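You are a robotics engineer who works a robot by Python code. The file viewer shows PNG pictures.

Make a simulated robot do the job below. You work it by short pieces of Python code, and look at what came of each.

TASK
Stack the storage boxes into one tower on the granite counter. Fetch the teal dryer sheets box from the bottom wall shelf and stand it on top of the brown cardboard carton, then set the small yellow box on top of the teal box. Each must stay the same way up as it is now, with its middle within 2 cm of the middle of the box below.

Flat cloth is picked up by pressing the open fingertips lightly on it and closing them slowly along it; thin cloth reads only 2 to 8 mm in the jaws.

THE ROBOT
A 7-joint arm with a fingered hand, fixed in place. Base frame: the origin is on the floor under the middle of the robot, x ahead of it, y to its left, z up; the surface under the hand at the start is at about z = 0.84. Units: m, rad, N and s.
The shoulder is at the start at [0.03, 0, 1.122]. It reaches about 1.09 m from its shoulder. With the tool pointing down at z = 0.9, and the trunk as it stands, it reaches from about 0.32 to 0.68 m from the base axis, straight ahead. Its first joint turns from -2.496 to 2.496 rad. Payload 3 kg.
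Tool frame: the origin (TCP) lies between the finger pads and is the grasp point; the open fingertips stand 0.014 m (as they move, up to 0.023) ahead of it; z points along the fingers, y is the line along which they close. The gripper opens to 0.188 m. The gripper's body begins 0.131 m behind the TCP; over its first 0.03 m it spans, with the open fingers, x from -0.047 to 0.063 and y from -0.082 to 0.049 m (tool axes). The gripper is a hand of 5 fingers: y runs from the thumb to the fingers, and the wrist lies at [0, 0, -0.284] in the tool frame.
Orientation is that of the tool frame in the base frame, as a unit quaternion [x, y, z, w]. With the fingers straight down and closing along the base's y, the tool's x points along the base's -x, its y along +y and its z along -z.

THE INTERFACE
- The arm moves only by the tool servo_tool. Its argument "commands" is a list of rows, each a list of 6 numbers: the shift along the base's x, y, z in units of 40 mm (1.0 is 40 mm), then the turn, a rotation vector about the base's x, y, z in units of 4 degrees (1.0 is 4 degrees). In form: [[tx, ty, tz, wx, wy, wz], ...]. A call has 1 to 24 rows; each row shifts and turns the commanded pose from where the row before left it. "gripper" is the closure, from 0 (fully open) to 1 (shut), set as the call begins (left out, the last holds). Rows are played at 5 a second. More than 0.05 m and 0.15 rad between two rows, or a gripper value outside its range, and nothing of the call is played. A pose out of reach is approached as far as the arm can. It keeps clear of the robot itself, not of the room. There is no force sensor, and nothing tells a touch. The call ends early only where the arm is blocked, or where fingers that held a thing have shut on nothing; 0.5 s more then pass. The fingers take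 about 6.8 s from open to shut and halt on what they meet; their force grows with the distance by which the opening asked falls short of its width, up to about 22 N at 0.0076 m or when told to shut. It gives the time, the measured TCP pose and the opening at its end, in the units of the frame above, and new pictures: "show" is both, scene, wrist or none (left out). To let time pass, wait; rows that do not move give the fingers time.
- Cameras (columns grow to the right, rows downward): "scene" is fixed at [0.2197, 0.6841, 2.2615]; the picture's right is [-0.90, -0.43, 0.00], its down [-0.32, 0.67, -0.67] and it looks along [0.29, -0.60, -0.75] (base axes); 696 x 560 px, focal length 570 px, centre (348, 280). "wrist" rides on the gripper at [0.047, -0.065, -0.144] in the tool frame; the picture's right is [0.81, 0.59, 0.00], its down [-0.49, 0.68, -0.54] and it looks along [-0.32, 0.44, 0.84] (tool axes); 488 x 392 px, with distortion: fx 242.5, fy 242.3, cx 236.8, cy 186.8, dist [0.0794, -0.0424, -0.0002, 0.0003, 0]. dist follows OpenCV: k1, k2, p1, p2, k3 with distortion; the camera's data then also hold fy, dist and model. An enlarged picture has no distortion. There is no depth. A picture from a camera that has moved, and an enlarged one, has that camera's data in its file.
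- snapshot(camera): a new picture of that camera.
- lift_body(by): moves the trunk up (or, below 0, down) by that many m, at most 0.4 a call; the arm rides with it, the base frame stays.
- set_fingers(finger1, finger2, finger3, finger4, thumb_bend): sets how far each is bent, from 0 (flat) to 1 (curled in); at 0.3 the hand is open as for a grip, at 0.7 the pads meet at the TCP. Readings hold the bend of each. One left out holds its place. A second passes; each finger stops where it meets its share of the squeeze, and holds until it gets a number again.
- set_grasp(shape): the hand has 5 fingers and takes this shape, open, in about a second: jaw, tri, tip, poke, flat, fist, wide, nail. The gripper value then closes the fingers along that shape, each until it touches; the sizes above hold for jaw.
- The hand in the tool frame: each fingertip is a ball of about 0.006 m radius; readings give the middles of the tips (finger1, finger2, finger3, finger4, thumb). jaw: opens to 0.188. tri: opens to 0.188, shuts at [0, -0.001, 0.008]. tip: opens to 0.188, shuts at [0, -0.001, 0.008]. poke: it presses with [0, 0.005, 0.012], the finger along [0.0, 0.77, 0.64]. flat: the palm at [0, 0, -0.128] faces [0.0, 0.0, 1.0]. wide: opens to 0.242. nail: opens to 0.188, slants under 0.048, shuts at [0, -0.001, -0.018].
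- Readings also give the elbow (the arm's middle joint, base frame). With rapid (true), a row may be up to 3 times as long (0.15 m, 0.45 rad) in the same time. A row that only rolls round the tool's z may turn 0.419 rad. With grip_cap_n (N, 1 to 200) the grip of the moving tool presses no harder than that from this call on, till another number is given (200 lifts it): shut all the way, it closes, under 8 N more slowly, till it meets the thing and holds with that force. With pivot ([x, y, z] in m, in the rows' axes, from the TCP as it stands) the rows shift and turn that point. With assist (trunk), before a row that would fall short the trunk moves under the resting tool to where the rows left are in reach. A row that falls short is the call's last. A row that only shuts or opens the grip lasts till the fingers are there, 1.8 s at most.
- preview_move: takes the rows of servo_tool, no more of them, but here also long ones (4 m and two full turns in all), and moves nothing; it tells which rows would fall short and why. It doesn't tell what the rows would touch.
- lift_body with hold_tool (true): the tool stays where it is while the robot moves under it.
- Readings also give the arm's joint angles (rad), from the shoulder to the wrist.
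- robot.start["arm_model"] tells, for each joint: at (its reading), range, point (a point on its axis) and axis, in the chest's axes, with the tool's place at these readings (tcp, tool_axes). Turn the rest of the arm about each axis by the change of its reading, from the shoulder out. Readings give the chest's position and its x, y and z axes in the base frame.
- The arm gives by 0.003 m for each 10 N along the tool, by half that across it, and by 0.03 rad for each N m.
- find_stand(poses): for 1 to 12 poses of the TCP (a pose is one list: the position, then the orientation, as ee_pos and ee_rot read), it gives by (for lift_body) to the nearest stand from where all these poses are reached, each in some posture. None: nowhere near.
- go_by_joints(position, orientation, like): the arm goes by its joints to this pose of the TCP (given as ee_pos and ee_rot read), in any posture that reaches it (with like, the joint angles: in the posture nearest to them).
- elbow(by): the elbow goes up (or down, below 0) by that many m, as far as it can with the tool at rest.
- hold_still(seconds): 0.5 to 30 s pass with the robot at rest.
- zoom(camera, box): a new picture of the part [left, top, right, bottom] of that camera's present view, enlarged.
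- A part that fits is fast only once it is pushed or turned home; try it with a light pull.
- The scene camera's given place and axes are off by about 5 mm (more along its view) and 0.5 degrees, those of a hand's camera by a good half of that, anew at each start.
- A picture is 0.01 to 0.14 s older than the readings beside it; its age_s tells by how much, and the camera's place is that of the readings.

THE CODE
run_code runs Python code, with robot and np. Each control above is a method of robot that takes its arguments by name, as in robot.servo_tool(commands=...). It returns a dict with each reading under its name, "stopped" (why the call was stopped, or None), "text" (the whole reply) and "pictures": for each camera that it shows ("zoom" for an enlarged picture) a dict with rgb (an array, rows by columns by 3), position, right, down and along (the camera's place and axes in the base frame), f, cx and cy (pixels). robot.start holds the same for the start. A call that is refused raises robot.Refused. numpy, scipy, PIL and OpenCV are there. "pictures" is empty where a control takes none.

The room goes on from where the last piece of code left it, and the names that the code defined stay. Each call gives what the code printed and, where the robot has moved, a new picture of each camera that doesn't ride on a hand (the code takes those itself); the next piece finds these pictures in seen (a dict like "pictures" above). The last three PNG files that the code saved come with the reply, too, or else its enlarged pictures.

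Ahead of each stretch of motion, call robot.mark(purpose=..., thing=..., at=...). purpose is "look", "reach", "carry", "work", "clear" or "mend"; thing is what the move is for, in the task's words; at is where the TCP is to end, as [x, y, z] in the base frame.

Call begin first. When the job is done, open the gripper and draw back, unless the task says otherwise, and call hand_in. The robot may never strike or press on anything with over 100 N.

Request:
begin()

```text
The code runs in /workdir/runs/start0.
t: 0.0
ee_pos: [0.6175, 0.0179, 1.0384]
ee_rot: [0.001, 1.0, 0.0, 0.001]
gripper_width: 0.1878
shape: jaw
bend: [0.3, 0.3, 0.3, 0.3, 0.3]
fingertips: [[0.0947, -0.0308, 0.0079], [0.0583, 0.0813, 0.008], [-0.0589, 0.0809, 0.0086], [-0.0945, -0.0315, 0.008], [0.0004, -0.1, 0.0082]]
joint angles: [-0.131, 0.353, 0.07, 0.166, -0.07, 0.473, -1.552]
elbow: [0.4255, 0.0122, 1.4282]
trunk travel left (down, up): [-0.23, 0.26]
chest position: [0.0002, -0.0009, 1.2074]
chest axes: [[1.0, 0.0, 0.0], [0.0, 1.0, 0.0], [0.0, 0.0, 1.0]]
at 0 s; pictures: scene
```

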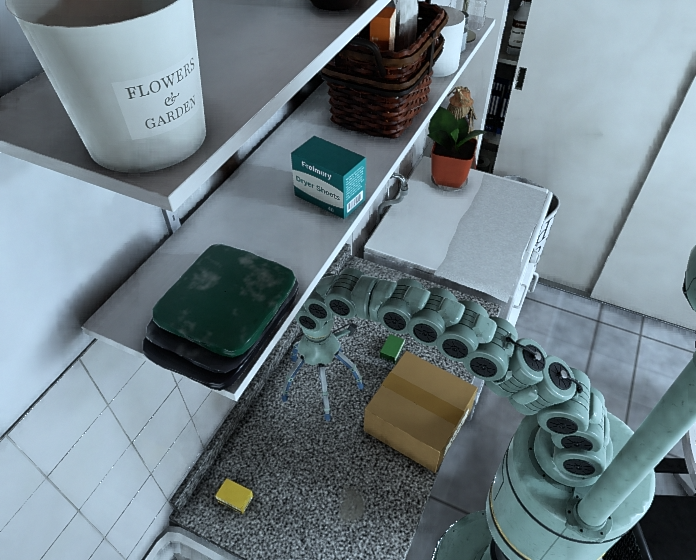

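```python
print(robot.start.keys())
print(robot.start['arm_model'])
for k,v in robot.start['pictures'].items():
    print(k,{a:b for a,b in v.items() if a!='rgb'})
from PIL import Image
def save(p,name): Image.fromarray(np.asarray(p['rgb']).astype('uint8')).save(name)
r=robot.zoom(camera='scene',box=[270,120,390,230]); zt=r['pictures']['zoom']; save(zt,'zt.png'); print({a:b for a,b in zt.items() if a!='rgb'}, zt['rgb'].shape)
r=robot.zoom(camera='scene',box=[345,325,495,485]); zc=r['pictures']['zoom']; save(zc,'zc.png'); print({a:b for a,b in zc.items() if a!='rgb'}, zc['rgb'].shape)
r=robot.snapshot(camera='wrist'); w0=r['pictures']['wrist']; save(w0,'w0.png'); print({a:b for a,b in w0.items() if a!='rgb'})
```

```text
dict_keys(['stopped', 'text', 't', 'ee_pos', 'ee_rot', 'gripper_width', 'shape', 'bend', 'fingertips', 'joint angles', 'elbow', 'trunk travel left (down, up)', 'chest position', 'chest axes', 'pictures', 'arm_model'])
{'at': [-0.13177, 0.35291, 0.07069, 0.16528, -0.07016, 0.47281, -1.55195], 'range': [[-2.46091, 2.46091], [-0.41888, 0.64577], [-0.62832, 0.62832], [-0.29671, 0.64577], [-2.86234, 2.86234], [-0.68068, 0.68068], [-3.00197, 3.00197]], 'point': [[0.03, 0.0, -0.085], [0.0897, 0.0079, 0.103], [0.1949, 0.0175, 0.1624], [0.4252, 0.0152, 0.2235], [0.4851, 0.0164, 0.2142], [0.6175, 0.0189, 0.1162], [0.6175, 0.0189, 0.0562]], 'axis': [[0.0, 0.0, -1.0], [-0.3941, 2.974, 0.0], [0.9718, 0.1288, -1.7433], [-0.0335, 3.9903, 0.2761], [0.9882, 0.0188, -0.1523], [-0.0573, 2.9995, -0.001], [-0.0003, -0.0003, -1.0]], 'slides': [False, False, False, False, False, False, False], 'tcp': [0.6174, 0.0188, -0.1677], 'tool_axes': [[-1.0, -0.0002, 0.0003], [-0.0002, 1.0, -0.0003], [-0.0003, -0.0003, -1.0]]}
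scene {'position': array([0.2197, 0.6841, 2.2615]), 'right': array([-0.9023, -0.4312,  0.    ]), 'down': array([-0.3215,  0.6726, -0.6665]), 'along': array([ 0.2874, -0.6014, -0.7455]), 'f': 570.0, 'cx': 348.0, 'cy': 280.0, 'age_s': 0.034}
wrist {'position': array([ 0.5704, -0.0461,  1.1833]), 'right': array([-0.809 ,  0.5877,  0.0017]), 'down': array([0.4937, 0.678 , 0.5445]), 'along': array([ 0.3189,  0.4414, -0.8388]), 'f': 242.5, 'cx': 236.8, 'cy': 186.8, 'fy': 242.3, 'dist': array([ 0.0794, -0.0424, -0.0002,  0.0003,  0.    ]), 'model': 'radial', 'age_s': 0.042}
{'position': array([0.2197, 0.6841, 2.2615]), 'right': array([-0.9023, -0.4312,  0.    ]), 'down': array([-0.3215,  0.6726, -0.6665]), 'along': array([ 0.2874, -0.6014, -0.7455]), 'f': 2901.6, 'cx': 439.6, 'cy': 814.5, 'age_s': 0.034} (560, 696, 3)
{'position': array([0.2197, 0.6841, 2.2615]), 'right': array([-0.9023, -0.4312,  0.    ]), 'down': array([-0.3215,  0.6726, -0.6665]), 'along': array([ 0.2874, -0.6014, -0.7455]), 'f': 1994.9, 'cx': 96.0, 'cy': -157.5, 'age_s': 0.034} (560, 696, 3)
{'position': array([ 0.5704, -0.0461,  1.1833]), 'right': array([-0.809 ,  0.5877,  0.0017]), 'down': array([0.4937, 0.678 , 0.5445]), 'along': array([ 0.3189,  0.4414, -0.8388]), 'f': 242.5, 'cx': 236.8, 'cy': 186.8, 'fy': 242.3, 'dist': array([ 0.0794, -0.0424, -0.0002,  0.0003,  0.    ]), 'model': 'radial', 'age_s': 0.042}
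at 0 s; pictures: zt.png, zc.png, w0.png
```

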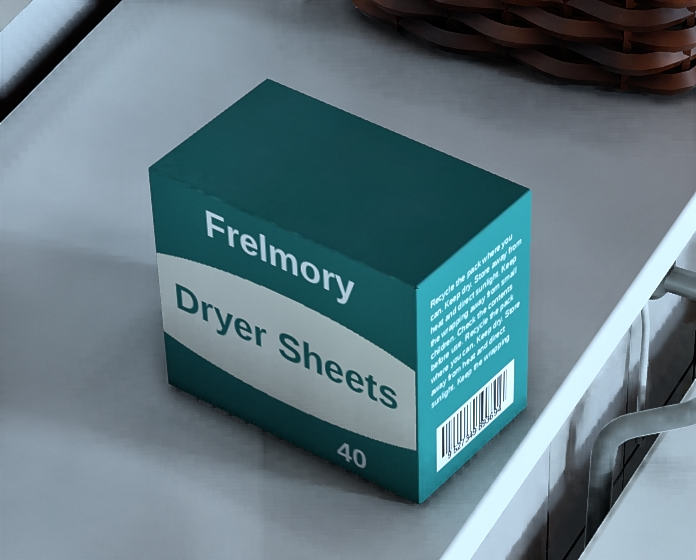

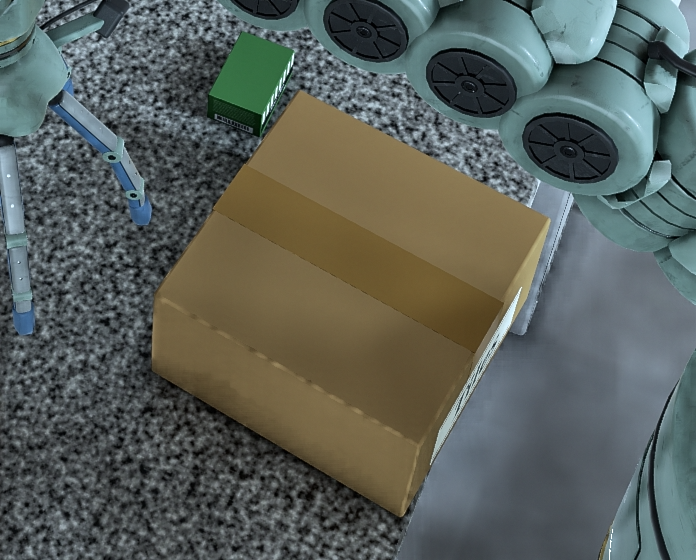

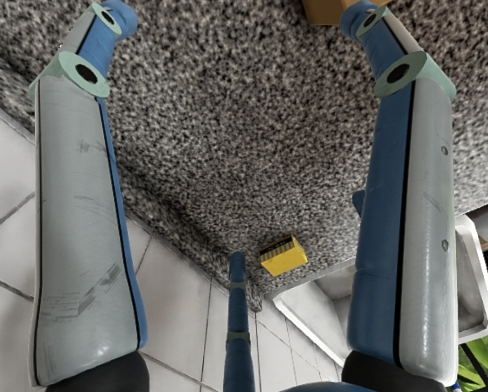

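```python
s0=robot.start['pictures']['scene']
r=robot.zoom(camera='scene',box=[180,450,296,543]); zy=r['pictures']['zoom']; save(zy,'zy.png'); print({a:b for a,b in zy.items() if a!='rgb'})
r=robot.zoom(camera='wrist',box=[230,210,340,298]); zwy=r['pictures']['zoom']; save(zwy,'zwy.png'); print({a:b for a,b in zwy.items() if a!='rgb'})
Image.fromarray(s0['rgb']).resize((1392,1120),Image.LANCZOS).save('s0.png')
```

```text
{'position': array([0.2197, 0.6841, 2.2615]), 'right': array([-0.9023, -0.4312,  0.    ]), 'down': array([-0.3215,  0.6726, -0.6665]), 'along': array([ 0.2874, -0.6014, -0.7455]), 'f': 3419.8, 'cx': 1008.0, 'cy': -1019.0, 'age_s': 0.034}
{'position': array([ 0.5704, -0.0461,  1.1833]), 'right': array([-0.809 ,  0.5877,  0.0017]), 'down': array([0.4937, 0.678 , 0.5445]), 'along': array([ 0.3189,  0.4414, -0.8388]), 'f': 1089.9, 'cx': 30.3, 'cy': -102.4, 'age_s': 0.042}
at 0 s; pictures: zy.png, zwy.png, s0.png
```

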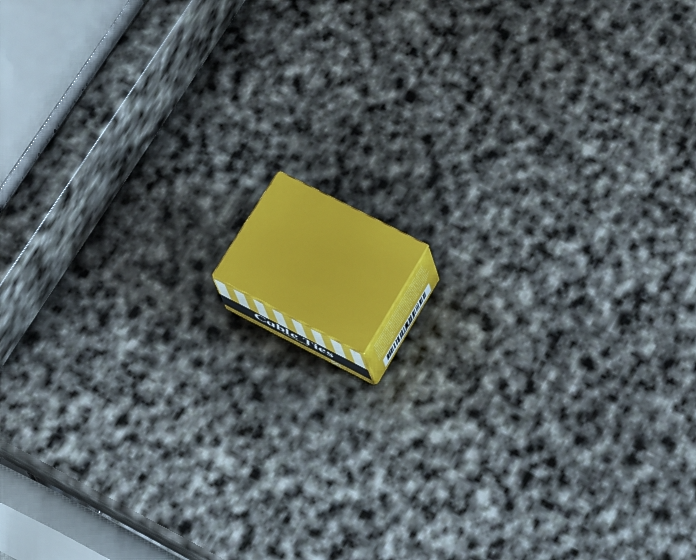

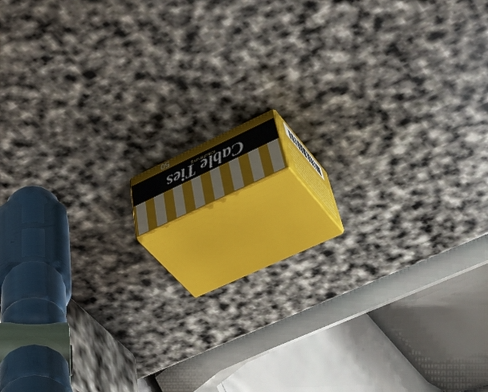

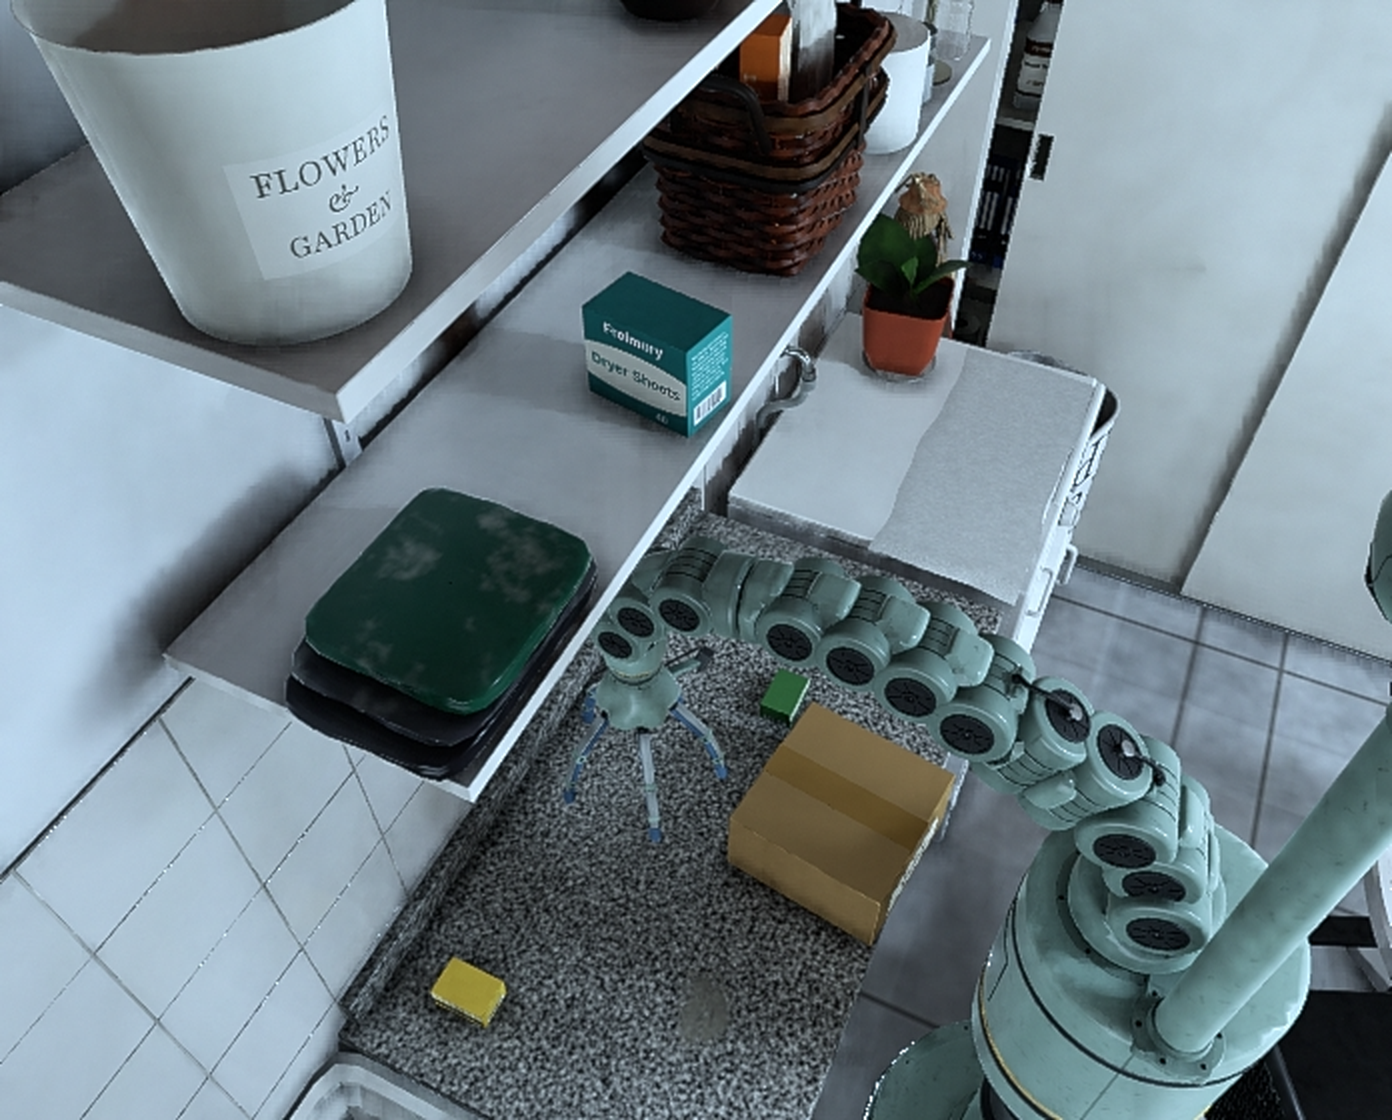

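```python
from scipy.optimize import least_squares
from scipy.spatial.transform import Rotation as R
import cv2
np.set_printoptions(precision=4,suppress=True,linewidth=160)
def ray(p,u,v):
    if 'dist' in p and p.get('dist') is not None:
        K=np.array([[p['f'],0,p['cx']],[0,p.get('fy',p['f']),p['cy']],[0,0,1]])
        x,y=cv2.undistortPoints(np.array([[[u,v]]],float),K,np.array(p['dist'],float))[0,0]
    else: x,y=(u-p['cx'])/p['f'],(v-p['cy'])/p['f']
    d=np.array(p['along'])+x*np.array(p['right'])+y*np.array(p['down'])
    return np.array(p['position']),d/np.linalg.norm(d)
def atz(p,u,v,z):
    o,d=ray(p,u,v); return o+d*(z-o[2])/d[2]
def atx(p,u,v,x):
    o,d=ray(p,u,v); return o+d*(x-o[0])/d[0]
def proj(p,P):
    P=np.atleast_2d(P)-np.array(p['position'])
    x=P@p['right']/(P@p['along']); y=P@p['down']/(P@p['along'])
    if p.get('dist') is not None:
        k1,k2,p1,p2,k3=p['dist']; r2=x*x+y*y; s=1+k1*r2+k2*r2**2+k3*r2**3
        x,y=x*s+2*p1*x*y+p2*(r2+2*x*x), y*s+p1*(r2+2*y*y)+2*p2*x*y
    return np.c_[p['f']*x+p['cx'],p.get('fy',p['f'])*y+p['cy']]
def tri(*obs):
    A=np.zeros((3,3));b=np.zeros(3);rs=[]
    for p,u,v in obs:
        o,d=ray(p,u,v);M=np.eye(3)-np.outer(d,d);A+=M;b+=M@o;rs.append((M,o))
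    X=np.linalg.solve(A,b);return X,[round(float(np.linalg.norm(M@(X-o))),4) for M,o in rs]
# yellow top
for a,b in [((281,171),(137,238)),((428,243),(287,167)),((363,353),(344,232)),((212,277),(197,297))]:
    print(tri((zy,*a),(zwy,*b)))
print('bottom',tri((zy,439,280),(zwy,274,109)))
print('carton bottom',[atz(zc,u,v,0.84) for u,v in [(153,371),(402,517)]])
for z in (0.93,0.94,0.95,0.96,0.97):
    print(z,[atz(zc,u,v,z) for u,v in [(156,295),(417,444),(550,218),(300,89)]])
print('wall corner',atz(s0,170,519,0.84),atz(s0,169,500,0.94),atz(s0,411,548,0.84),atz(s0,431,492,.84))
```

```text
(array([0.7503, 0.2891, 0.8665]), [0.006, 0.006])
(array([0.6779, 0.2893, 0.8659]), [0.005, 0.005])
(array([0.6775, 0.3389, 0.8661]), [0.0049, 0.0049])
(array([0.7506, 0.3388, 0.8664]), [0.0056, 0.0056])
bottom (array([0.6771, 0.2909, 0.831 ]), [0.0054, 0.0054])
carton bottom [array([0.4917, 0.0127, 0.84  ]), array([0.2787, 0.0397, 0.84  ])]
0.93 [array([ 0.4979, -0.0016,  0.93  ]), array([0.2834, 0.0257, 0.93  ]), array([ 0.2526, -0.1918,  0.93  ]), array([ 0.4696, -0.2204,  0.93  ])]
0.94 [array([0.4958, 0.0035, 0.94  ]), array([0.2829, 0.0307, 0.94  ]), array([ 0.2524, -0.1852,  0.94  ]), array([ 0.4678, -0.2136,  0.94  ])]
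0.95 [array([0.4937, 0.0087, 0.95  ]), array([0.2824, 0.0356, 0.95  ]), array([ 0.2521, -0.1786,  0.95  ]), array([ 0.4659, -0.2068,  0.95  ])]
0.96 [array([0.4916, 0.0138, 0.96  ]), array([0.282 , 0.0406, 0.96  ]), array([ 0.2519, -0.172 ,  0.96  ]), array([ 0.464, -0.2  ,  0.96 ])]
0.97 [array([0.4895, 0.019 , 0.97  ]), array([0.2815, 0.0455, 0.97  ]), array([ 0.2516, -0.1655,  0.97  ]), array([ 0.4621, -0.1933,  0.97  ])]
wall corner [0.8221 0.4279 0.84  ] [0.8084 0.4121 0.94  ] [0.2687 0.2373 0.84  ] [0.2718 0.0916 0.84  ]
at 0 s; pictures: none, as the robot has not moved
```

```python
for xw in (0.82,0.835,0.85):
    p=atx(s0,82,328,xw); print(xw,'shelf back corner',p,'front',atz(s0,236.5,395,p[2]),'far front',atz(s0,494,19,p[2]), 'teal bottom',[atz(zt,u,v,p[2]) for u,v in [(168,383),(420,503),(526,405)]])
r=robot.zoom(camera='scene',box=[260,300,400,430]); zh=r['pictures']['zoom']; save(zh,'zh.png')
def Rm(q): return R.from_quat(q).as_matrix()
st=robot.start
tips=np.array(st['fingertips'])@Rm(st['ee_rot']).T+st['ee_pos']
print(tips,proj(zh,tips))
r=robot.zoom(camera='scene',box=[40,170,280,420]); zs=r['pictures']['zoom']; save(zs,'zs.png')
r=robot.zoom(camera='scene',box=[120,400,300,560]); zb=r['pictures']['zoom']; save(zb,'zb.png')
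```

```text
0.82 shelf back corner [0.82   0.3815 1.5553] front [0.5399 0.378  1.5553] far front [ 0.5461 -0.9516  1.5553] teal bottom [array([ 0.6782, -0.0382,  1.5553]), array([ 0.5634, -0.0187,  1.5553]), array([ 0.5513, -0.0847,  1.5553])]
0.835 shelf back corner [0.835  0.3739 1.5376] front [0.5479 0.3704 1.5376] far front [ 0.5542 -0.9925  1.5376] teal bottom [array([ 0.6897, -0.0562,  1.5376]), array([ 0.572 , -0.0363,  1.5376]), array([ 0.5596, -0.1039,  1.5376])]
0.85 shelf back corner [0.85   0.3663 1.52  ] front [0.556  0.3628 1.52  ] far front [ 0.5624 -1.0333  1.52  ] teal bottom [array([ 0.7011, -0.0742,  1.52  ]), array([ 0.5806, -0.0538,  1.52  ]), array([ 0.5679, -0.1231,  1.52  ])]
[[ 0.5228 -0.0127  1.0303]
 [ 0.5594  0.0993  1.0303]
 [ 0.6766  0.0987  1.0299]
 [ 0.712  -0.0138  1.0306]
 [ 0.6169 -0.0821  1.0302]] [[472.0839 352.5616]
 [327.9274 484.9989]
 [145.5441 404.6761]
 [187.705  233.7982]
 [379.4128 205.8998]]
at 0 s; pictures: zh.png, zs.png, zb.png
```

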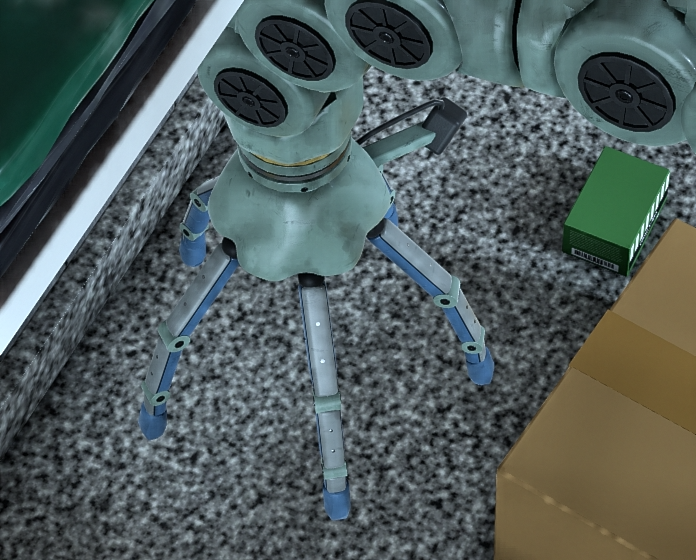

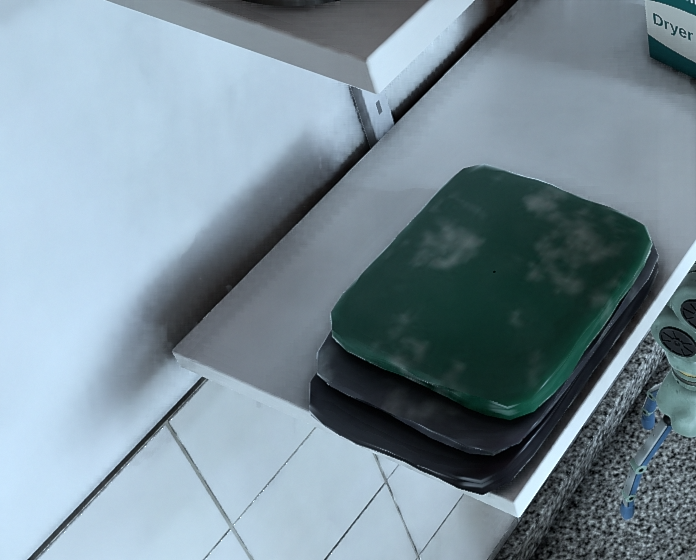

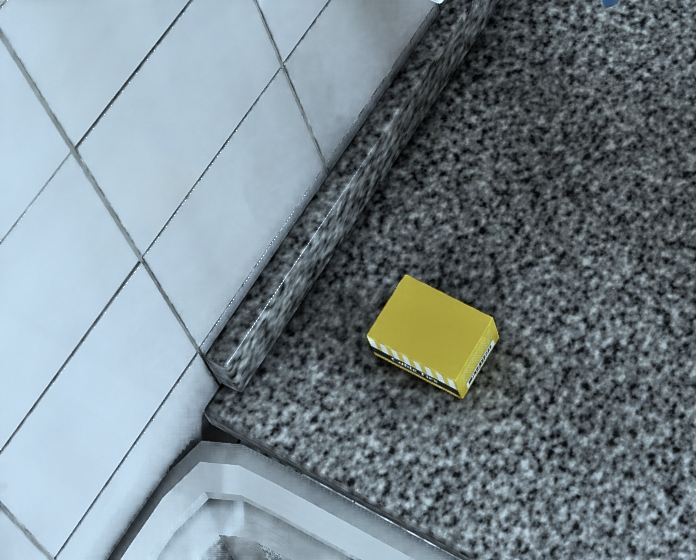

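```python
print(proj(w0,tips))
r=robot.zoom(camera='wrist',box=[196,220,276,284]); zw1=r['pictures']['zoom']; print(proj(zw1,tips))
r=robot.zoom(camera='wrist',box=[315,0,395,64]); zw2=r['pictures']['zoom']; print(proj(zw2,tips))
r=robot.zoom(camera='wrist',box=[80,0,160,64]); zw3=r['pictures']['zoom']; print(proj(zw3,tips))
r=robot.zoom(camera='wrist',box=[280,0,360,64]); zw4=r['pictures']['zoom']; print(proj(zw4,tips))
Image.fromarray(np.vstack([np.hstack([zw1['rgb'],zw2['rgb']]),np.hstack([zw3['rgb'],zw4['rgb']])])).save('zw.png')
r=robot.zoom(camera='scene',box=[0,0,400,300]); zu=r['pictures']['zoom']; save(zu,'zu.png')
r=robot.zoom(camera='scene',box=[380,260,696,560]); zr=r['pictures']['zoom']; save(zr,'zr.png')
```

```text
[[350.3933  21.8297]
 [359.6776 199.6141]
 [235.6519 259.0322]
 [110.7493 198.1498]
 [120.6115  19.9671]]
[[  921.3893 -1178.2167]
 [  988.3047  -123.1336]
 [  241.7751   239.512 ]
 [ -509.9422  -131.959 ]
 [ -439.7638 -1189.315 ]]
[[  215.9794   133.4124]
 [  284.8636  1219.5399]
 [ -483.6316  1592.8558]
 [-1257.4671  1210.4548]
 [-1185.2238   121.9875]]
[[1647.8095  134.3316]
 [1716.6172 1219.2514]
 [ 948.9764 1592.1523]
 [ 176.0013 1210.1765]
 [ 248.1643  122.9194]]
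[[  426.2659   136.711 ]
 [  494.7807  1217.0133]
 [ -269.5928  1588.327 ]
 [-1039.278   1207.9769]
 [ -967.4222   125.3474]]
at 0 s; pictures: zw.png, zu.png, zr.png
```

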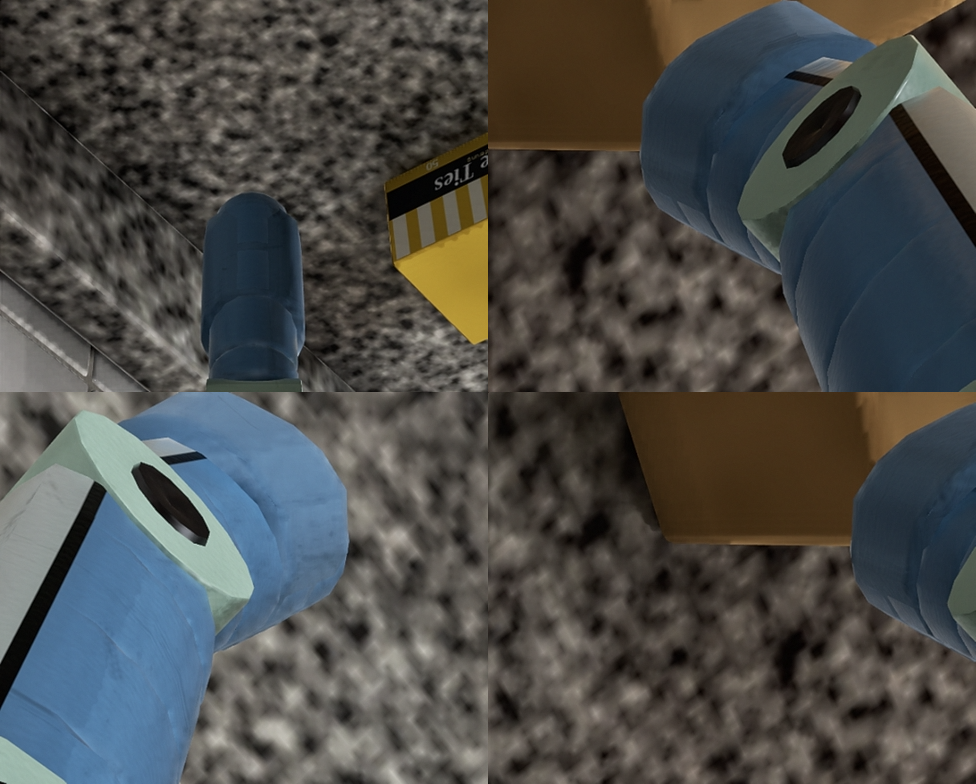

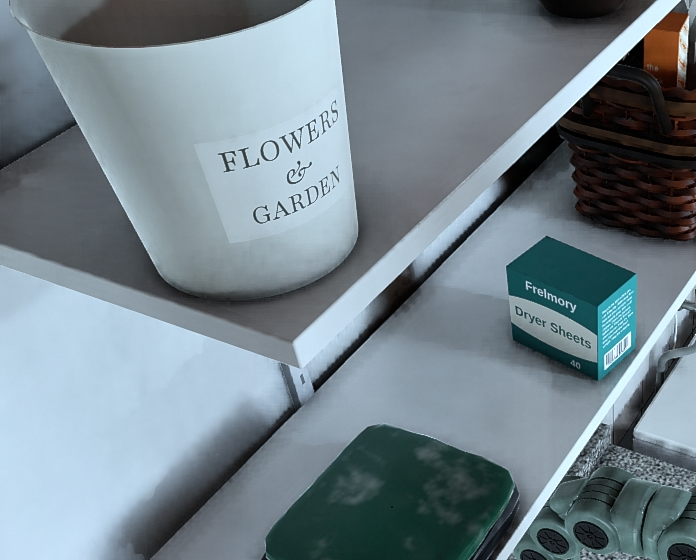

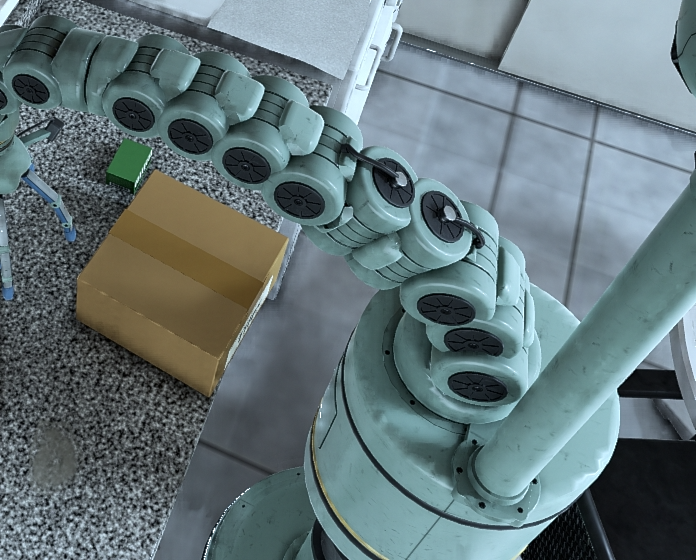

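```python
def corr(p,d):
    # d: shift in camera axes (3), rotvec in camera axes (3)
    M=np.c_[p['right'],p['down'],p['along']]
    q=dict(p); q['position']=np.array(p['position'])+M@d[:3]
    M2=M@R.from_rotvec(d[3:]).as_matrix()
    q['right'],q['down'],q['along']=M2.T; return q
def corner(b,sx,sy,top):
    x,y,zb,yaw,l,w,h=b; c,s=np.cos(yaw),np.sin(yaw)
    return np.array([x+c*sx*l/2-s*sy*w/2,y+s*sx*l/2+c*sy*w/2,zb+top*h])
tips0=np.array([[0.095,-0.031,0.008],[0.0588,0.081,0.008],[-0.0588,0.081,0.008],[-0.095,-0.031,0.008],[0,-0.1,0.008]])@Rm(st['ee_rot']).T+st['ee_pos']
OBS=[] # cam, pic, obj, key, uv, sigma
for i,uv in enumerate([(482,374),(338,508),(153,428),(194,256)]): OBS.append(('s',zh,'P',tips0[i],uv,2.5))
OBS.append(('w',zw1,'P',tips0[2],(251,232),6))
for k,uv in [((1,-1,1),(281,170)),((-1,-1,1),(429,243)),((-1,1,1),(363,353)),((1,1,1),(211,277)),((-1,-1,0),(439,280)),((-1,1,0),(376,386)),((1,1,0),(226,309))]: OBS.append(('s',zy,'Y',k,uv,2))
for k,uv in [((1,-1,1),(137,238)),((-1,-1,1),(287,167)),((-1,1,1),(345,232)),((1,1,1),(197,298)),((-1,-1,0),(274,108)),((1,-1,0),(130,179)),((-1,1,0),(328,175))]: OBS.append(('w',zwy,'Y',k,uv,2))
for k,uv in [((1,1,1),(154,295)),((-1,1,1),(417,445)),((-1,-1,1),(551,217)),((1,-1,1),(300,88)),((1,1,0),(152,372)),((-1,1,0),(403,519))]: OBS.append(('s',zc,'C',k,uv,2.5))
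OBS.append(('w',zw4,'C',(1,1,0),(179,152),5))
for k,uv in [((1,1,1),(148,168)),((-1,1,1),(416,288)),((-1,-1,1),(531,188)),((1,-1,1),(268,78)),((1,1,0),(168,384)),((-1,1,0),(420,504)),((-1,-1,0),(526,406))]: OBS.append(('s',zt,'T',k,uv,1.5))
def unpack(x):
    ds,dw=x[:6],x[6:12]; zc_=x[12]
    Y=np.r_[x[13:15],zc_,x[15:19]]; C=np.r_[x[19:21],zc_,x[21:25]]; T=x[25:32]
    return ds,dw,dict(Y=Y,C=C,T=T)
def res(x):
    ds,dw,B=unpack(x); out=[ds[:3]/np.array([.004,.004,.008]),ds[3:]/0.007,dw[:3]/0.0025,dw[3:]/0.004,[(x[12]-0.84)/0.004,(B['T'][2]-1.54)/0.03]]
    for cam,p,o,k,uv,sg in OBS:
        P=k if o=='P' else corner(B[o],*k)
        out.append((proj(corr(p,ds if cam=='s' else dw),P)[0]-uv)/sg)
    return np.concatenate(out)
x0=np.r_[np.zeros(12),.84,.714,.314,0,.073,.05,.035,.372,-.08,-.13,.21,.21,.12,.625,-.07,1.54,-.17,.12,.07,.1]
sol=least_squares(res,x0,x_scale=0.01); ds,dw,B=unpack(sol.x)
print(ds,dw,B,sol.cost); print(sol.fun.round(1))
print(np.sqrt(np.diag(np.linalg.inv(sol.jac.T@sol.jac))))
S=corr(s0,ds)
print('wall',atz(corr(zb,ds),204,411,B['Y'][2]),atz(corr(zb,ds),221,384,B['Y'][2]),atz(corr(zb,ds),240,393,B['Y'][2]))
for xw in (0.835,0.845,0.855):
    p=atx(corr(zs,ds),173,351,xw); f=atz(corr(zs,ds),514,503,p[2]); print(xw,'shelf back corner',p,'front',f,'far front',atz(S,494,19,p[2]),'under',atx(corr(zs,ds),517,517,f[0]),'upper',atx(corr(zu,ds),294,343,f[0]),atx(corr(zu,ds),299,367,f[0]))
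```

```text
[ 0.     -0.001   0.002   0.0077 -0.0029  0.0038] [-0.0009  0.0012 -0.0006  0.0002 -0.0009  0.0001] {'Y': array([ 0.7178,  0.3072,  0.8415, -0.0011,  0.073 ,  0.0494,  0.0335]), 'C': array([ 0.3827, -0.0904,  0.8415, -0.1322,  0.2154,  0.2177,  0.1188]), 'T': array([ 0.632 , -0.0894,  1.54  , -0.1801,  0.1203,  0.0701,  0.1001])} 7.115351042627354
[ 0.  -0.2  0.3  1.1 -0.4  0.5 -0.4  0.5 -0.2  0.1 -0.2  0.   0.4  0.  -0.2  0.1 -0.  -0.1  0.3 -0.3  0.1  0.1 -0.2  0.3 -0.7  0.2  0.   0.9  0.2  0.9  0.4
 -0.   0.2 -1.6 -0.4 -0.3  0.  -0.2 -0.2  0.1  0.9 -0.   0.   0.7  0.   0.1 -0.4  0.1  0.2 -0.4 -0.6 -0.7  0.1 -0.2  0.9  0.4 -0.  -0.2 -0.   0.2 -0.1  0.
 -1.  -0.2 -0.  -0.   0.   0.   0.1 -0.6  0.2  0.5 -0.4  0.1  0.3  0.1 -0.6  0.4  0.3 -0.4]
[0.0033 0.0035 0.0061 0.0024 0.0024 0.003  0.0011 0.0012 0.0016 0.0032 0.0034 0.0035 0.0018 0.0012 0.0013 0.0064 0.0006 0.0005 0.0007 0.0014 0.0021 0.0065
 0.0017 0.0026 0.0034 0.0173 0.0323 0.03   0.0057 0.0051 0.003  0.0043]
wall [0.8398 0.416  0.8415] [0.8406 0.3957 0.8415] [0.8246 0.3951 0.8415]
0.835 shelf back corner [0.835  0.3701 1.5523] front [0.5521 0.3706 1.5523] far front [ 0.5567 -0.9871  1.5523] under [0.5521 0.3714 1.5364] upper [0.5521 0.3796 1.9189] [0.5521 0.3812 1.9032]
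0.845 shelf back corner [0.845  0.365  1.5408] front [0.5575 0.3655 1.5408] far front [ 0.5622 -1.0143  1.5408] under [0.5575 0.3664 1.5247] upper [0.5575 0.3747 1.9133] [0.5575 0.3763 1.8973]
0.855 shelf back corner [0.855  0.3599 1.5292] front [0.5629 0.3604 1.5292] far front [ 0.5677 -1.0415  1.5292] under [0.5629 0.3613 1.5129] upper [0.5629 0.3698 1.9077] [0.5629 0.3714 1.8915]
at 0 s; pictures: none, as the robot has not moved
```

```python
am=robot.start['arm_model']
def fk(q,Ls,chest=np.zeros(3)):
    p=np.array([0.03,0,0.])+chest; M=R.from_rotvec([0,0,-q[0]]).as_matrix(); pts=[p.copy()]
    seq=[('y',q[1])]*3+[('x',q[2])]*2+[('y',q[3])]*4+[('z',q[4])]+[('y',q[5])]*3+[('z',q[6])]
    for (a,v),L in zip(seq,Ls):
        c,s=np.cos(v),np.sin(v)
        M=M@(np.array([[c,0,s],[0,1,0],[-s,0,c]]) if a=='y' else np.array([[1,0,0],[0,c,-s],[0,s,c]]) if a=='x' else np.array([[c,-s,0],[s,c,0],[0,0,1]]))
        p=p+M[:,2]*L; pts.append(p)
    return np.array(pts),M@np.array([[0,-1,0],[1,0,0],[0,0,1.]])
def mk(l): return [l[0]]*9+[l[1]]+[l[2]]*3+[l[3]]
f=least_squares(lambda l:(fk(am['at'],mk(l))[0][[2,4,8,9,12,13,14]]-np.array(am['point'][1:]+[am['tcp']])).ravel(),[.06,.06,.06,.22])
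Ls=mk(f.x); print(f.x,np.abs(f.fun).max(),fk(am['at'],Ls)[1])
def ori(yaw,pitch,roll=0):
    # pitch: degrees under the horizontal; yaw: heading in degrees
    return R.from_euler('z',yaw,degrees=True)*R.from_euler('y',90+pitch,degrees=True)*R.from_euler('z',roll,degrees=True)
def pose(p,o): return [float(v) for v in list(p)+list(o.as_quat())]
T=B['T'];C=B['C'];Y=B['Y']
for pit in (30,40,45,50,55,60):
    o=ori(-10.3,pit); z=o.as_matrix()[:,2]
    g=np.array([T[0],T[1],T[2]+.05])-0.02*z
    o2=ori(-7.6,pit); pl=np.array([C[0],C[1],0.96+.05])-0.02*o2.as_matrix()[:,2]
    print(pit,'grasp',robot.find_stand(poses=[pose(g,o),pose(g-0.1*z,o)])['text'])
    print(pit,'place',robot.find_stand(poses=[pose(pl,o2),pose(pl+[0,0,.08],o2)])['text'])
```

```text
[0.0606 0.0567 0.0603 0.2238] 0.00022241502177630657 [[-1.     -0.0002 -0.0006]
 [-0.0002  1.     -0.0003]
 [ 0.0006 -0.0003 -1.    ]]
30 grasp by: 0.1
30 place by: None
40 grasp by: 0.2
40 place by: None
45 grasp by: 0.2
45 place by: None
50 grasp by: 0.2
50 place by: None
55 grasp by: 0.2
55 place by: -0.2
60 grasp by: None
60 place by: -0.2
at 0 s; pictures: scene
```

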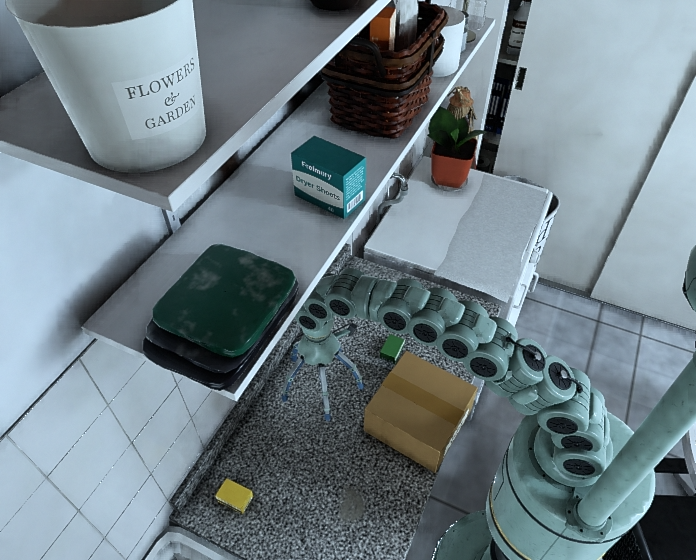

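```python
rng_=np.array(am['range']); mult=np.array([1,3,2,4,1,3,1.])
CH0=1.2074
def ik(p,o,by,q0,w=0.002,mid=0.0):
    Mo=o.as_matrix(); ch=np.array([0,0,CH0+by]); q0=np.clip(q0,rng_[:,0]+1e-4,rng_[:,1]-1e-4)
    def f(q):
        pts,M=fk(q,Ls,ch)
        u=(q-rng_.mean(1))/(rng_[:,1]-rng_[:,0])*2
        return np.r_[pts[-1]-p,0.3*R.from_matrix(M@Mo.T).as_rotvec(),w*(q-q0)*mult,mid*u**6]
    s=least_squares(f,q0,bounds=(rng_[:,0],rng_[:,1]),max_nfev=40)
    q=s.x; return q,np.linalg.norm(s.fun[:6]),np.degrees((np.minimum(q-rng_[:,0],rng_[:,1]-q)*mult).min())
q0=np.array(am['at'])
import time;t0=time.time()
for pit in (30,40,45,50,55):
    o=ori(-10.3,pit); z=o.as_matrix()[:,2]
    g=np.array([T[0],T[1],T[2]+.05])-0.02*z
    for by in (0.15,0.2,0.25):
        q,e,m=ik(g,o,by,q0,1e-4,0.003); q2,e2,m2=ik(g+[-.13,.02,.03],o,by,q,1e-4,0.003)
        print('grasp',pit,by,round(e,4),round(m),round(e2,4),round(m2),np.degrees(q*mult).round(),np.degrees(q2*mult).round())
for pit in (30,40,45,50,55):
  for yaw in (-98,-60,-7.6,50,82):
    o2=ori(yaw,pit); pl=np.array([C[0],C[1],0.96+.05])-0.02*o2.as_matrix()[:,2]
    for by in (-.2,-.1,0,.1):
        q,e,m=ik(pl,o2,by,q0,1e-4,0.003)
        if e<0.002: print('place',pit,yaw,by,round(e,4),round(m),np.degrees(q*mult).round())
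print(time.time()-t0)
```

```text
grasp 30 0.15 0.0 53 0.0 38 [  2.  -2.   7.  95. -23.  29. -71.] [  2. -25.   3. 110. -16.  37. -74.]
grasp 30 0.2 0.0 41 0.0 25 [  6.  -3.   2. 107. -17.  16. -72.] [  4. -27.   1. 123. -14.  24. -74.]
grasp 30 0.25 0.0 30 0.0001 12 [  7.  -1.  -1. 118. -32.   5. -55.] [  5. -27.   1. 136. -25.  13. -63.]
grasp 40 0.15 0.0 64 0.0 56 [ -0.   6.   8.  71. -16.  53. -80.] [  1. -16.   4.  89. -12.  58. -80.]
grasp 40 0.2 0.0 62 0.0 44 [  0.   4.   9.  86. -20.  41. -76.] [  2. -19.   4. 104. -14.  46. -77.]
grasp 40 0.25 0.0 50 0.0 31 [  4.   4.   6.  98. -17.  29. -75.] [  5. -20.   1. 117.  -8.  33. -80.]
grasp 45 0.15 0.0 51 0.0 48 [  1.  12.   6.  57. -11.  66. -84.] [  3. -11.   2.  77.  -7.  69. -84.]
grasp 45 0.2 0.0 63 0.0 54 [ -1.   9.   9.  74. -17.  53. -80.] [  2. -14.   4.  94. -11.  56. -80.]
grasp 45 0.25 0.0 61 0.0 40 [  2.   8.   8.  87. -16.  41. -78.] [  3. -16.   5. 108. -14.  44. -77.]
grasp 50 0.15 0.0 37 0.0 37 [  3.  19.   4.  41.  -7.  80. -86.] [  7.  -4.  -0.  65.  -2.  80. -87.]
grasp 50 0.2 0.0 52 0.0 50 [ -0.  14.   8.  60. -12.  65. -83.] [  3.  -9.   4.  83.  -9.  67. -82.]
grasp 50 0.25 0.0 61 0.0 50 [ -1.  12.  11.  75. -18.  53. -79.] [  2. -12.   5.  98. -12.  55. -79.]
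grasp 55 0.15 0.0 21 0.0 26 [  7.  29.   0.  20.  -2.  96. -88.] [  8.   2.  -1.  51.  -1.  91. -88.]
grasp 55 0.2 0.0 39 0.0 40 [  6.  21.   1.  45.  -3.  78. -87.] [  7.  -3.   0.  71.  -2.  77. -87.]
grasp 55 0.25 0.0 52 0.0 52 [ -2.  18.  11.  62. -15.  65. -83.] [  2.  -7.   6.  87. -11.  65. -81.]
place 30 -98 -0.2 0.0 22 [-13.  29. -39.  86. -15.  95.  35.]
place 30 -98 -0.1 0.0 34 [-16.  41. -36.  94. -16.  83.  47.]
place 30 -98 0 0.0 39 [-17.  56. -33.  93. -21.  75.  60.]
place 30 -98 0.1 0.0 38 [-23.  73. -14.  87. -37.  72.  73.]
place 30 -60 -0.2 0.0001 5 [-45.   3. -16. 143. -48.  63.  48.]
place 30 -60 0.1 0.0001 11 [-40.  68. -45. 137. -55.  28. 107.]
place 40 -98 -0.2 0.0 26 [-10.  22. -37.  88. -10.  91.  28.]
place 40 -98 -0.1 0.0 37 [-13.  32. -35.  99. -11.  75.  39.]
place 40 -98 0 0.0 43 [-16.  46. -29. 103. -19.  64.  53.]
place 40 -98 0.1 0.0 48 [-20.  63. -14.  99. -36.  59.  70.]
place 40 -60 -0.2 0.0001 10 [-36.  -4. -22. 138. -35.  55.  26.]
place 40 -60 0.1 0.0002 2 [-37.  56.  -8. 146. -98.  45. 120.]
place 45 -98 -0.2 0.0 28 [ -7.  19. -35.  88.  -8.  89.  24.]
place 45 -98 -0.1 0.0 37 [-11.  28. -35. 101.  -8.  72.  34.]
place 45 -98 0 0.0 40 [-19.  42. -15. 108. -29.  61.  56.]
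place 45 -98 0.1 0.0 43 [-20.  58. -10. 105. -39.  53.  69.]
place 45 -60 -0.2 0.0001 14 [-27.  -6. -40. 134.  -6.  48.  -2.]
place 45 -60 -0.1 0.0002 0 [-31.   6.   4. 148. -68.  54.  57.]
place 45 50 -0.2 0.0002 0 [  37.    1.   66.  107.  -22.   71. -172.]
place 50 -98 -0.2 0.0 30 [ -5.  16. -33.  89.  -6.  87.  20.]
place 50 -98 -0.1 0.0 37 [ -9.  24. -35. 103.  -4.  69.  29.]
place 50 -98 0 0.0 38 [-14.  37. -24. 110. -17.  54.  46.]
place 50 -98 0.1 0.0 39 [-16.  54. -14. 109. -35.  46.  65.]
place 50 -60 -0.2 0.0 18 [-21.  -8. -36. 130.  -5.  50.  -9.]
place 50 -60 -0.1 0.0002 2 [-26.   3.  -4. 146. -56.  44.  43.]
place 50 50 -0.2 0.0001 5 [  32.   -1.   62.  106.  -24.   71. -167.]
place 50 50 -0.1 0.0002 0 [  42.   11.   66.  123.  -32.   54. -172.]
place 50 50 0 0.0007 0 [  46.   28.   72.  131.  -48.   40. -172.]
place 55 -98 -0.2 0.0 32 [ -3.  13. -30.  90.  -4.  85.  16.]
place 55 -98 -0.1 0.0 37 [ -5.  20. -35. 104.   1.  66.  22.]
place 55 -98 0 0.0 34 [-13.  34. -18. 114. -20.  51.  44.]
place 55 -98 0.1 0.0 35 [-27.  47.  34. 113. -75.  60.  77.]
place 55 -60 -0.2 0.0 22 [-14.  -9. -34. 126.   0.  52. -19.]
place 55 -60 -0.1 0.0001 5 [-21.   1.   2. 143. -56.  46.  34.]
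place 55 -7.6 -0.2 0.0002 2 [  24.  -27.    9.  146.    1.   27. -105.]
place 55 50 -0.2 0.0001 11 [  26.   -3.   60.  104.  -27.   73. -161.]
place 55 50 -0.1 0.0001 6 [  38.    9.   62.  122.  -34.   54. -166.]
place 55 50 0 0.0001 5 [  43.   25.   64.  132.  -45.   36. -167.]
place 55 50 0.1 0.0003 3 [  42.   43.   65.  131.  -55.   23. -169.]
3.9379115104675293
at 0 s; pictures: none, as the robot has not moved
```

```python
from scipy.interpolate import CubicSpline, PchipInterpolator
def path(wps,n=None,step=0.04,astep=6.5,ease=True):
    # wps rows: x,y,z,yaw,pitch,roll
    W=np.array(wps,float); d=[max(np.linalg.norm(b[:3]-a[:3])/step,np.degrees((ori(*b[3:])*ori(*a[3:]).inv()).magnitude())/astep,1e-3) for a,b in zip(W,W[1:])]
    s=np.r_[0,np.cumsum(d)]; f=PchipInterpolator(s,W)
    if n is None: n=int(np.ceil(s[-1]))+2
    v=np.ones(n)
    if ease and n>=4: v[0]=v[-1]=0.4; v[1]=v[-2]=0.8
    u=np.cumsum(v)/v.sum()*s[-1]
    return [(w[:3],ori(*w[3:])) for w in f(u)]
def rows(P,p0,o0):
    out=[]
    for p,o in P:
        out.append([float(v) for v in np.r_[(p-p0)/0.04,np.degrees((o*o0.inv()).as_rotvec())/4]]); p0,o0=p,o
    return out
def sdbox(P,b):
    x,y,zb,yaw,l,w,h=b; c,s=np.cos(yaw),np.sin(yaw); D=P-[x,y,zb+h/2]
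    D=np.abs(np.c_[c*D[:,0]+s*D[:,1],-s*D[:,0]+c*D[:,1],D[:,2]])-[l/2,w/2,h/2]
    return np.linalg.norm(np.maximum(D,0),axis=1)+np.minimum(D.max(1),0)
OB=dict(shelf=[0.70,-0.3,1.523,0,0.29,1.35,0.022],upper=[0.70,-0.3,1.89,0,0.29,1.35,0.022],counter=[0.555,0,0.8,0,0.57,0.85,0.0415],wall=[0.89,0,0,0,0.1,3,2.5],carton=list(C),teal=list(T))
def handpts(r=0.07,side=(0.146,-0.03)):
    P=[]
    for i,a in enumerate(np.radians([-18,54,126,198,270])):
        rr,zz=side if i in(0,3) else (r,0.008)
        e=np.array([np.cos(a),np.sin(a),0]); b=0.035*e+[0,0,-0.14]; t=rr*e+[0,0,zz]; k=b+(t-b)*.6+0.015*e
        P+=[np.r_[b+(k-b)*u,.008] for u in np.linspace(0,1,5)]+[np.r_[k+(t-k)*u,.007] for u in np.linspace(0,1,5)]
    P+=[[0,0,-.165,.05],[.05,-.07,-.15,.025]]
    return np.array(P)
def check(P,by,q,hp=None,obs=None,every=1,held=None):
    hp=handpts() if hp is None else hp
    for i,(p,o) in enumerate(P):
        b=by[i] if hasattr(by,'__len__') else by
        q,e,m=ik(p,o,b,q,0.002,0.001); pts,_=fk(q,Ls,np.array([0,0,CH0+b]))
        H=hp[:,:3]@o.as_matrix().T+p
        da={k:(sdbox(pts[:-1],OB[k])-0.055).min() for k in (obs or OB)}; dh={k:(sdbox(H,OB[k])-hp[:,3]).min() for k in (obs or OB)}
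        ka=min(da,key=da.get);kh=min(dh,key=dh.get)
        if i%every==0 or i==len(P)-1: print(i,p.round(3),'err %.4f m %d'%(e,m),np.degrees(q*mult).round(),'arm',ka,round(da[ka],3),'hand',kh,round(dh[kh],3))
    return q
P1=path([[.6175,.018,1.0384,0,90,0],[.51,-.015,1.11,-3,81,0],[.455,-.045,1.29,-7,59,0],[.445,-.055,1.52,-10.3,37,0]])
q=check(P1,0,q0)
q=check([(P1[-1][0]+[0,0,b],P1[-1][1]) for b in (.04,.08,.12)],[.04,.08,.12],q)
P2=path([[.445,-.055,1.64,-10.3,37,0],[.615,-.086,1.603,-10.3,37,0]])
q=check(P2,.12,q)
print(robot.preview_move(commands=rows(P1,np.array(st['ee_pos']),R.from_quat(st['ee_rot'])))['text'])
P3=path([[.615,-.086,1.603,-10.3,37,0],[.60,-.084,1.63,-10.3,37,0],[.45,-.12,1.63,-30,37,0],[.41,-.17,1.5,-60,37,0],[.39,-.15,1.3,-90,37,0],[.385,-.075,1.1,-97.6,37,0],[.385,-.075,1.02,-97.6,37,0]])
q=check(P3,.12,q,obs=['shelf','upper','carton','counter'])
```

```text
0 [0.602 0.014 1.044] err 0.0000 m 41 [ -8.  55.   9.  48.  -5.  76. -88.] arm shelf 0.052 hand wall 0.093
1 [0.572 0.005 1.058] err 0.0000 m 50 [ -7.  46.  10.  65.  -8.  67. -87.] arm shelf 0.052 hand carton 0.103
2 [ 0.54  -0.004  1.079] err 0.0000 m 58 [ -5.  35.  10.  80. -10.  59. -85.] arm shelf 0.07 hand carton 0.111
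3 [ 0.515 -0.013  1.103] err 0.0000 m 56 [ -3.  26.   9.  92. -11.  54. -83.] arm shelf 0.081 hand carton 0.128
4 [ 0.498 -0.021  1.131] err 0.0000 m 48 [ -2.  19.   9. 100. -11.  50. -82.] arm shelf 0.1 hand carton 0.15
5 [ 0.483 -0.028  1.165] err 0.0000 m 41 [ -0.  10.   8. 106. -12.  48. -81.] arm shelf 0.117 hand carton 0.18
6 [ 0.471 -0.035  1.203] err 0.0000 m 37 [  1.   2.   8. 111. -12.  47. -81.] arm shelf 0.137 hand shelf 0.168
7 [ 0.462 -0.04   1.243] err 0.0000 m 34 [  2.  -5.   8. 113. -12.  47. -80.] arm shelf 0.15 hand shelf 0.16
8 [ 0.456 -0.044  1.282] err 0.0000 m 34 [  2. -11.   7. 113. -12.  48. -80.] arm shelf 0.161 hand shelf 0.122
9 [ 0.453 -0.047  1.319] err 0.0000 m 36 [  2. -15.   6. 111. -12.  50. -80.] arm shelf 0.172 hand shelf 0.09
10 [ 0.45  -0.049  1.357] err 0.0000 m 39 [  2. -18.   6. 109. -12.  52. -80.] arm shelf 0.186 hand shelf 0.053
11 [ 0.448 -0.052  1.395] err 0.0000 m 42 [  1. -21.   5. 105. -12.  54. -79.] arm shelf 0.2 hand shelf 0.027
12 [ 0.447 -0.053  1.434] err 0.0000 m 47 [  1. -22.   4. 101. -11.  57. -79.] arm shelf 0.215 hand shelf 0.035
13 [ 0.445 -0.054  1.473] err 0.0000 m 48 [  0. -23.   3.  96. -11.  59. -79.] arm shelf 0.231 hand teal 0.054
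14 [ 0.445 -0.055  1.504] err 0.0000 m 48 [ -0. -23.   2.  91. -11.  61. -79.] arm shelf 0.244 hand teal 0.061
15 [ 0.445 -0.055  1.52 ] err 0.0000 m 49 [ -0. -23.   1.  88. -11.  63. -79.] arm shelf 0.251 hand shelf 0.062
0 [ 0.445 -0.055  1.56 ] err 0.0000 m 49 [ -0. -23.   1.  88. -11.  63. -79.] arm teal 0.258 hand shelf 0.075
1 [ 0.445 -0.055  1.6  ] err 0.0000 m 49 [ -0. -23.   1.  88. -11.  63. -79.] arm teal 0.268 hand teal 0.094
2 [ 0.445 -0.055  1.64 ] err 0.0000 m 49 [ -0. -23.   1.  88. -11.  63. -79.] arm upper 0.253 hand teal 0.098
0 [ 0.458 -0.057  1.637] err 0.0000 m 50 [ -0. -21.   2.  88. -11.  61. -79.] arm upper 0.243 hand teal 0.085
1 [ 0.483 -0.062  1.632] err 0.0000 m 54 [  0. -17.   3.  86. -12.  59. -79.] arm upper 0.222 hand teal 0.06
2 [ 0.514 -0.068  1.625] err 0.0000 m 59 [  1. -12.   3.  83. -12.  57. -80.] arm upper 0.198 hand teal 0.031
3 [ 0.546 -0.073  1.618] err 0.0000 m 62 [  1.  -7.   4.  80. -12.  55. -80.] arm upper 0.175 hand teal 0.016
4 [ 0.577 -0.079  1.611] err 0.0000 m 63 [  1.  -2.   5.  76. -13.  54. -81.] arm teal 0.149 hand teal 0.015
5 [ 0.602 -0.084  1.606] err 0.0000 m 63 [  1.   3.   5.  72. -13.  53. -81.] arm teal 0.124 hand teal 0.015
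6 [ 0.615 -0.086  1.603] err 0.0000 m 63 [  1.   5.   5.  69. -13.  53. -82.] arm teal 0.112 hand shelf 0.013
every row is in reach
fingertips at the last pose, as now bent (base frame): [[0.389, -0.076, 1.44], [0.431, 0.031, 1.468], [0.501, 0.018, 1.562], [0.502, -0.096, 1.591], [0.433, -0.154, 1.516]]
0 [ 0.608 -0.085  1.62 ] err 0.0000 m 59 [  1.   5.   5.  65. -12.  57. -82.] arm upper 0.127 hand shelf 0.031
1 [ 0.589 -0.085  1.63 ] err 0.0000 m 58 [  1.   2.   5.  66. -12.  59. -82.] arm upper 0.134 hand shelf 0.04
2 [ 0.548 -0.091  1.63 ] err 0.0000 m 58 [  3.  -5.   2.  75. -13.  58. -78.] arm upper 0.164 hand shelf 0.042
3 [ 0.502 -0.102  1.63 ] err 0.0000 m 57 [  4. -12.  -2.  82. -13.  59. -72.] arm upper 0.199 hand shelf 0.063
4 [ 0.463 -0.114  1.63 ] err 0.0000 m 54 [  5. -17.  -7.  86. -12.  62. -67.] arm upper 0.226 hand shelf 0.089
5 [ 0.445 -0.124  1.628] err 0.0000 m 53 [  6. -18. -12.  87. -12.  64. -62.] arm upper 0.236 hand shelf 0.099
6 [ 0.433 -0.137  1.612] err 0.0000 m 52 [  7. -19. -17.  91. -11.  63. -57.] arm upper 0.243 hand shelf 0.098
7 [ 0.425 -0.151  1.583] err 0.0000 m 49 [  7. -20. -23.  97. -10.  60. -50.] arm upper 0.254 hand shelf 0.088
8 [ 0.418 -0.163  1.548] err 0.0000 m 41 [  6. -19. -30. 103.  -8.  57. -42.] arm shelf 0.229 hand shelf 0.073
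9 [ 0.412 -0.169  1.512] err 0.0000 m 34 [  3. -16. -38. 108.  -6.  55. -34.] arm shelf 0.204 hand shelf 0.071
10 [ 0.407 -0.17   1.479] err 0.0000 m 27 [  1. -12. -44. 111.  -3.  56. -25.] arm shelf 0.182 hand shelf 0.078
11 [ 0.402 -0.167  1.442] err 0.0000 m 22 [ -1.  -7. -50. 112.  -1.  58. -16.] arm shelf 0.159 hand shelf 0.096
12 [ 0.397 -0.164  1.403] err 0.0000 m 18 [ -3.  -0. -54. 111.   1.  61.  -7.] arm shelf 0.141 hand shelf 0.111
13 [ 0.394 -0.159  1.363] err 0.0000 m 16 [ -3.   7. -56. 110.   3.  63.   2.] arm shelf 0.128 hand shelf 0.135
14 [ 0.391 -0.154  1.323] err 0.0000 m 15 [ -3.  14. -57. 109.   4.  64.  11.] arm shelf 0.118 hand shelf 0.146
15 [ 0.389 -0.147  1.285] err 0.0000 m 14 [ -4.  20. -57. 109.   4.  63.  17.] arm shelf 0.12 hand shelf 0.164
16 [ 0.388 -0.133  1.249] err 0.0000 m 14 [ -5.  26. -57. 108.   4.  63.  24.] arm shelf 0.129 hand shelf 0.187
17 [ 0.387 -0.115  1.213] err 0.0000 m 15 [ -6.  32. -57. 104.   4.  64.  31.] arm shelf 0.136 hand carton 0.153
18 [ 0.386 -0.097  1.178] err 0.0000 m 15 [ -6.  39. -56. 100.   3.  66.  38.] arm shelf 0.15 hand carton 0.117
19 [ 0.385 -0.082  1.142] err 0.0000 m 16 [ -6.  45. -56.  96.   1.  66.  44.] arm shelf 0.159 hand carton 0.082
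20 [ 0.385 -0.075  1.105] err 0.0000 m 16 [ -5.  52. -56.  93.  -1.  66.  50.] arm shelf 0.174 hand carton 0.047
21 [ 0.385 -0.075  1.067] err 0.0000 m 16 [ -4.  59. -55.  90.  -5.  64.  56.] arm shelf 0.185 hand carton 0.013
22 [ 0.385 -0.075  1.036] err 0.0000 m 17 [ -3.  65. -55.  87.  -9.  64.  61.] arm carton 0.172 hand carton 0.007
23 [ 0.385 -0.075  1.02 ] err 0.0000 m 18 [ -2.  68. -53.  85. -12.  64.  63.] arm carton 0.157 hand carton 0.007
at 0 s; pictures: scene
```

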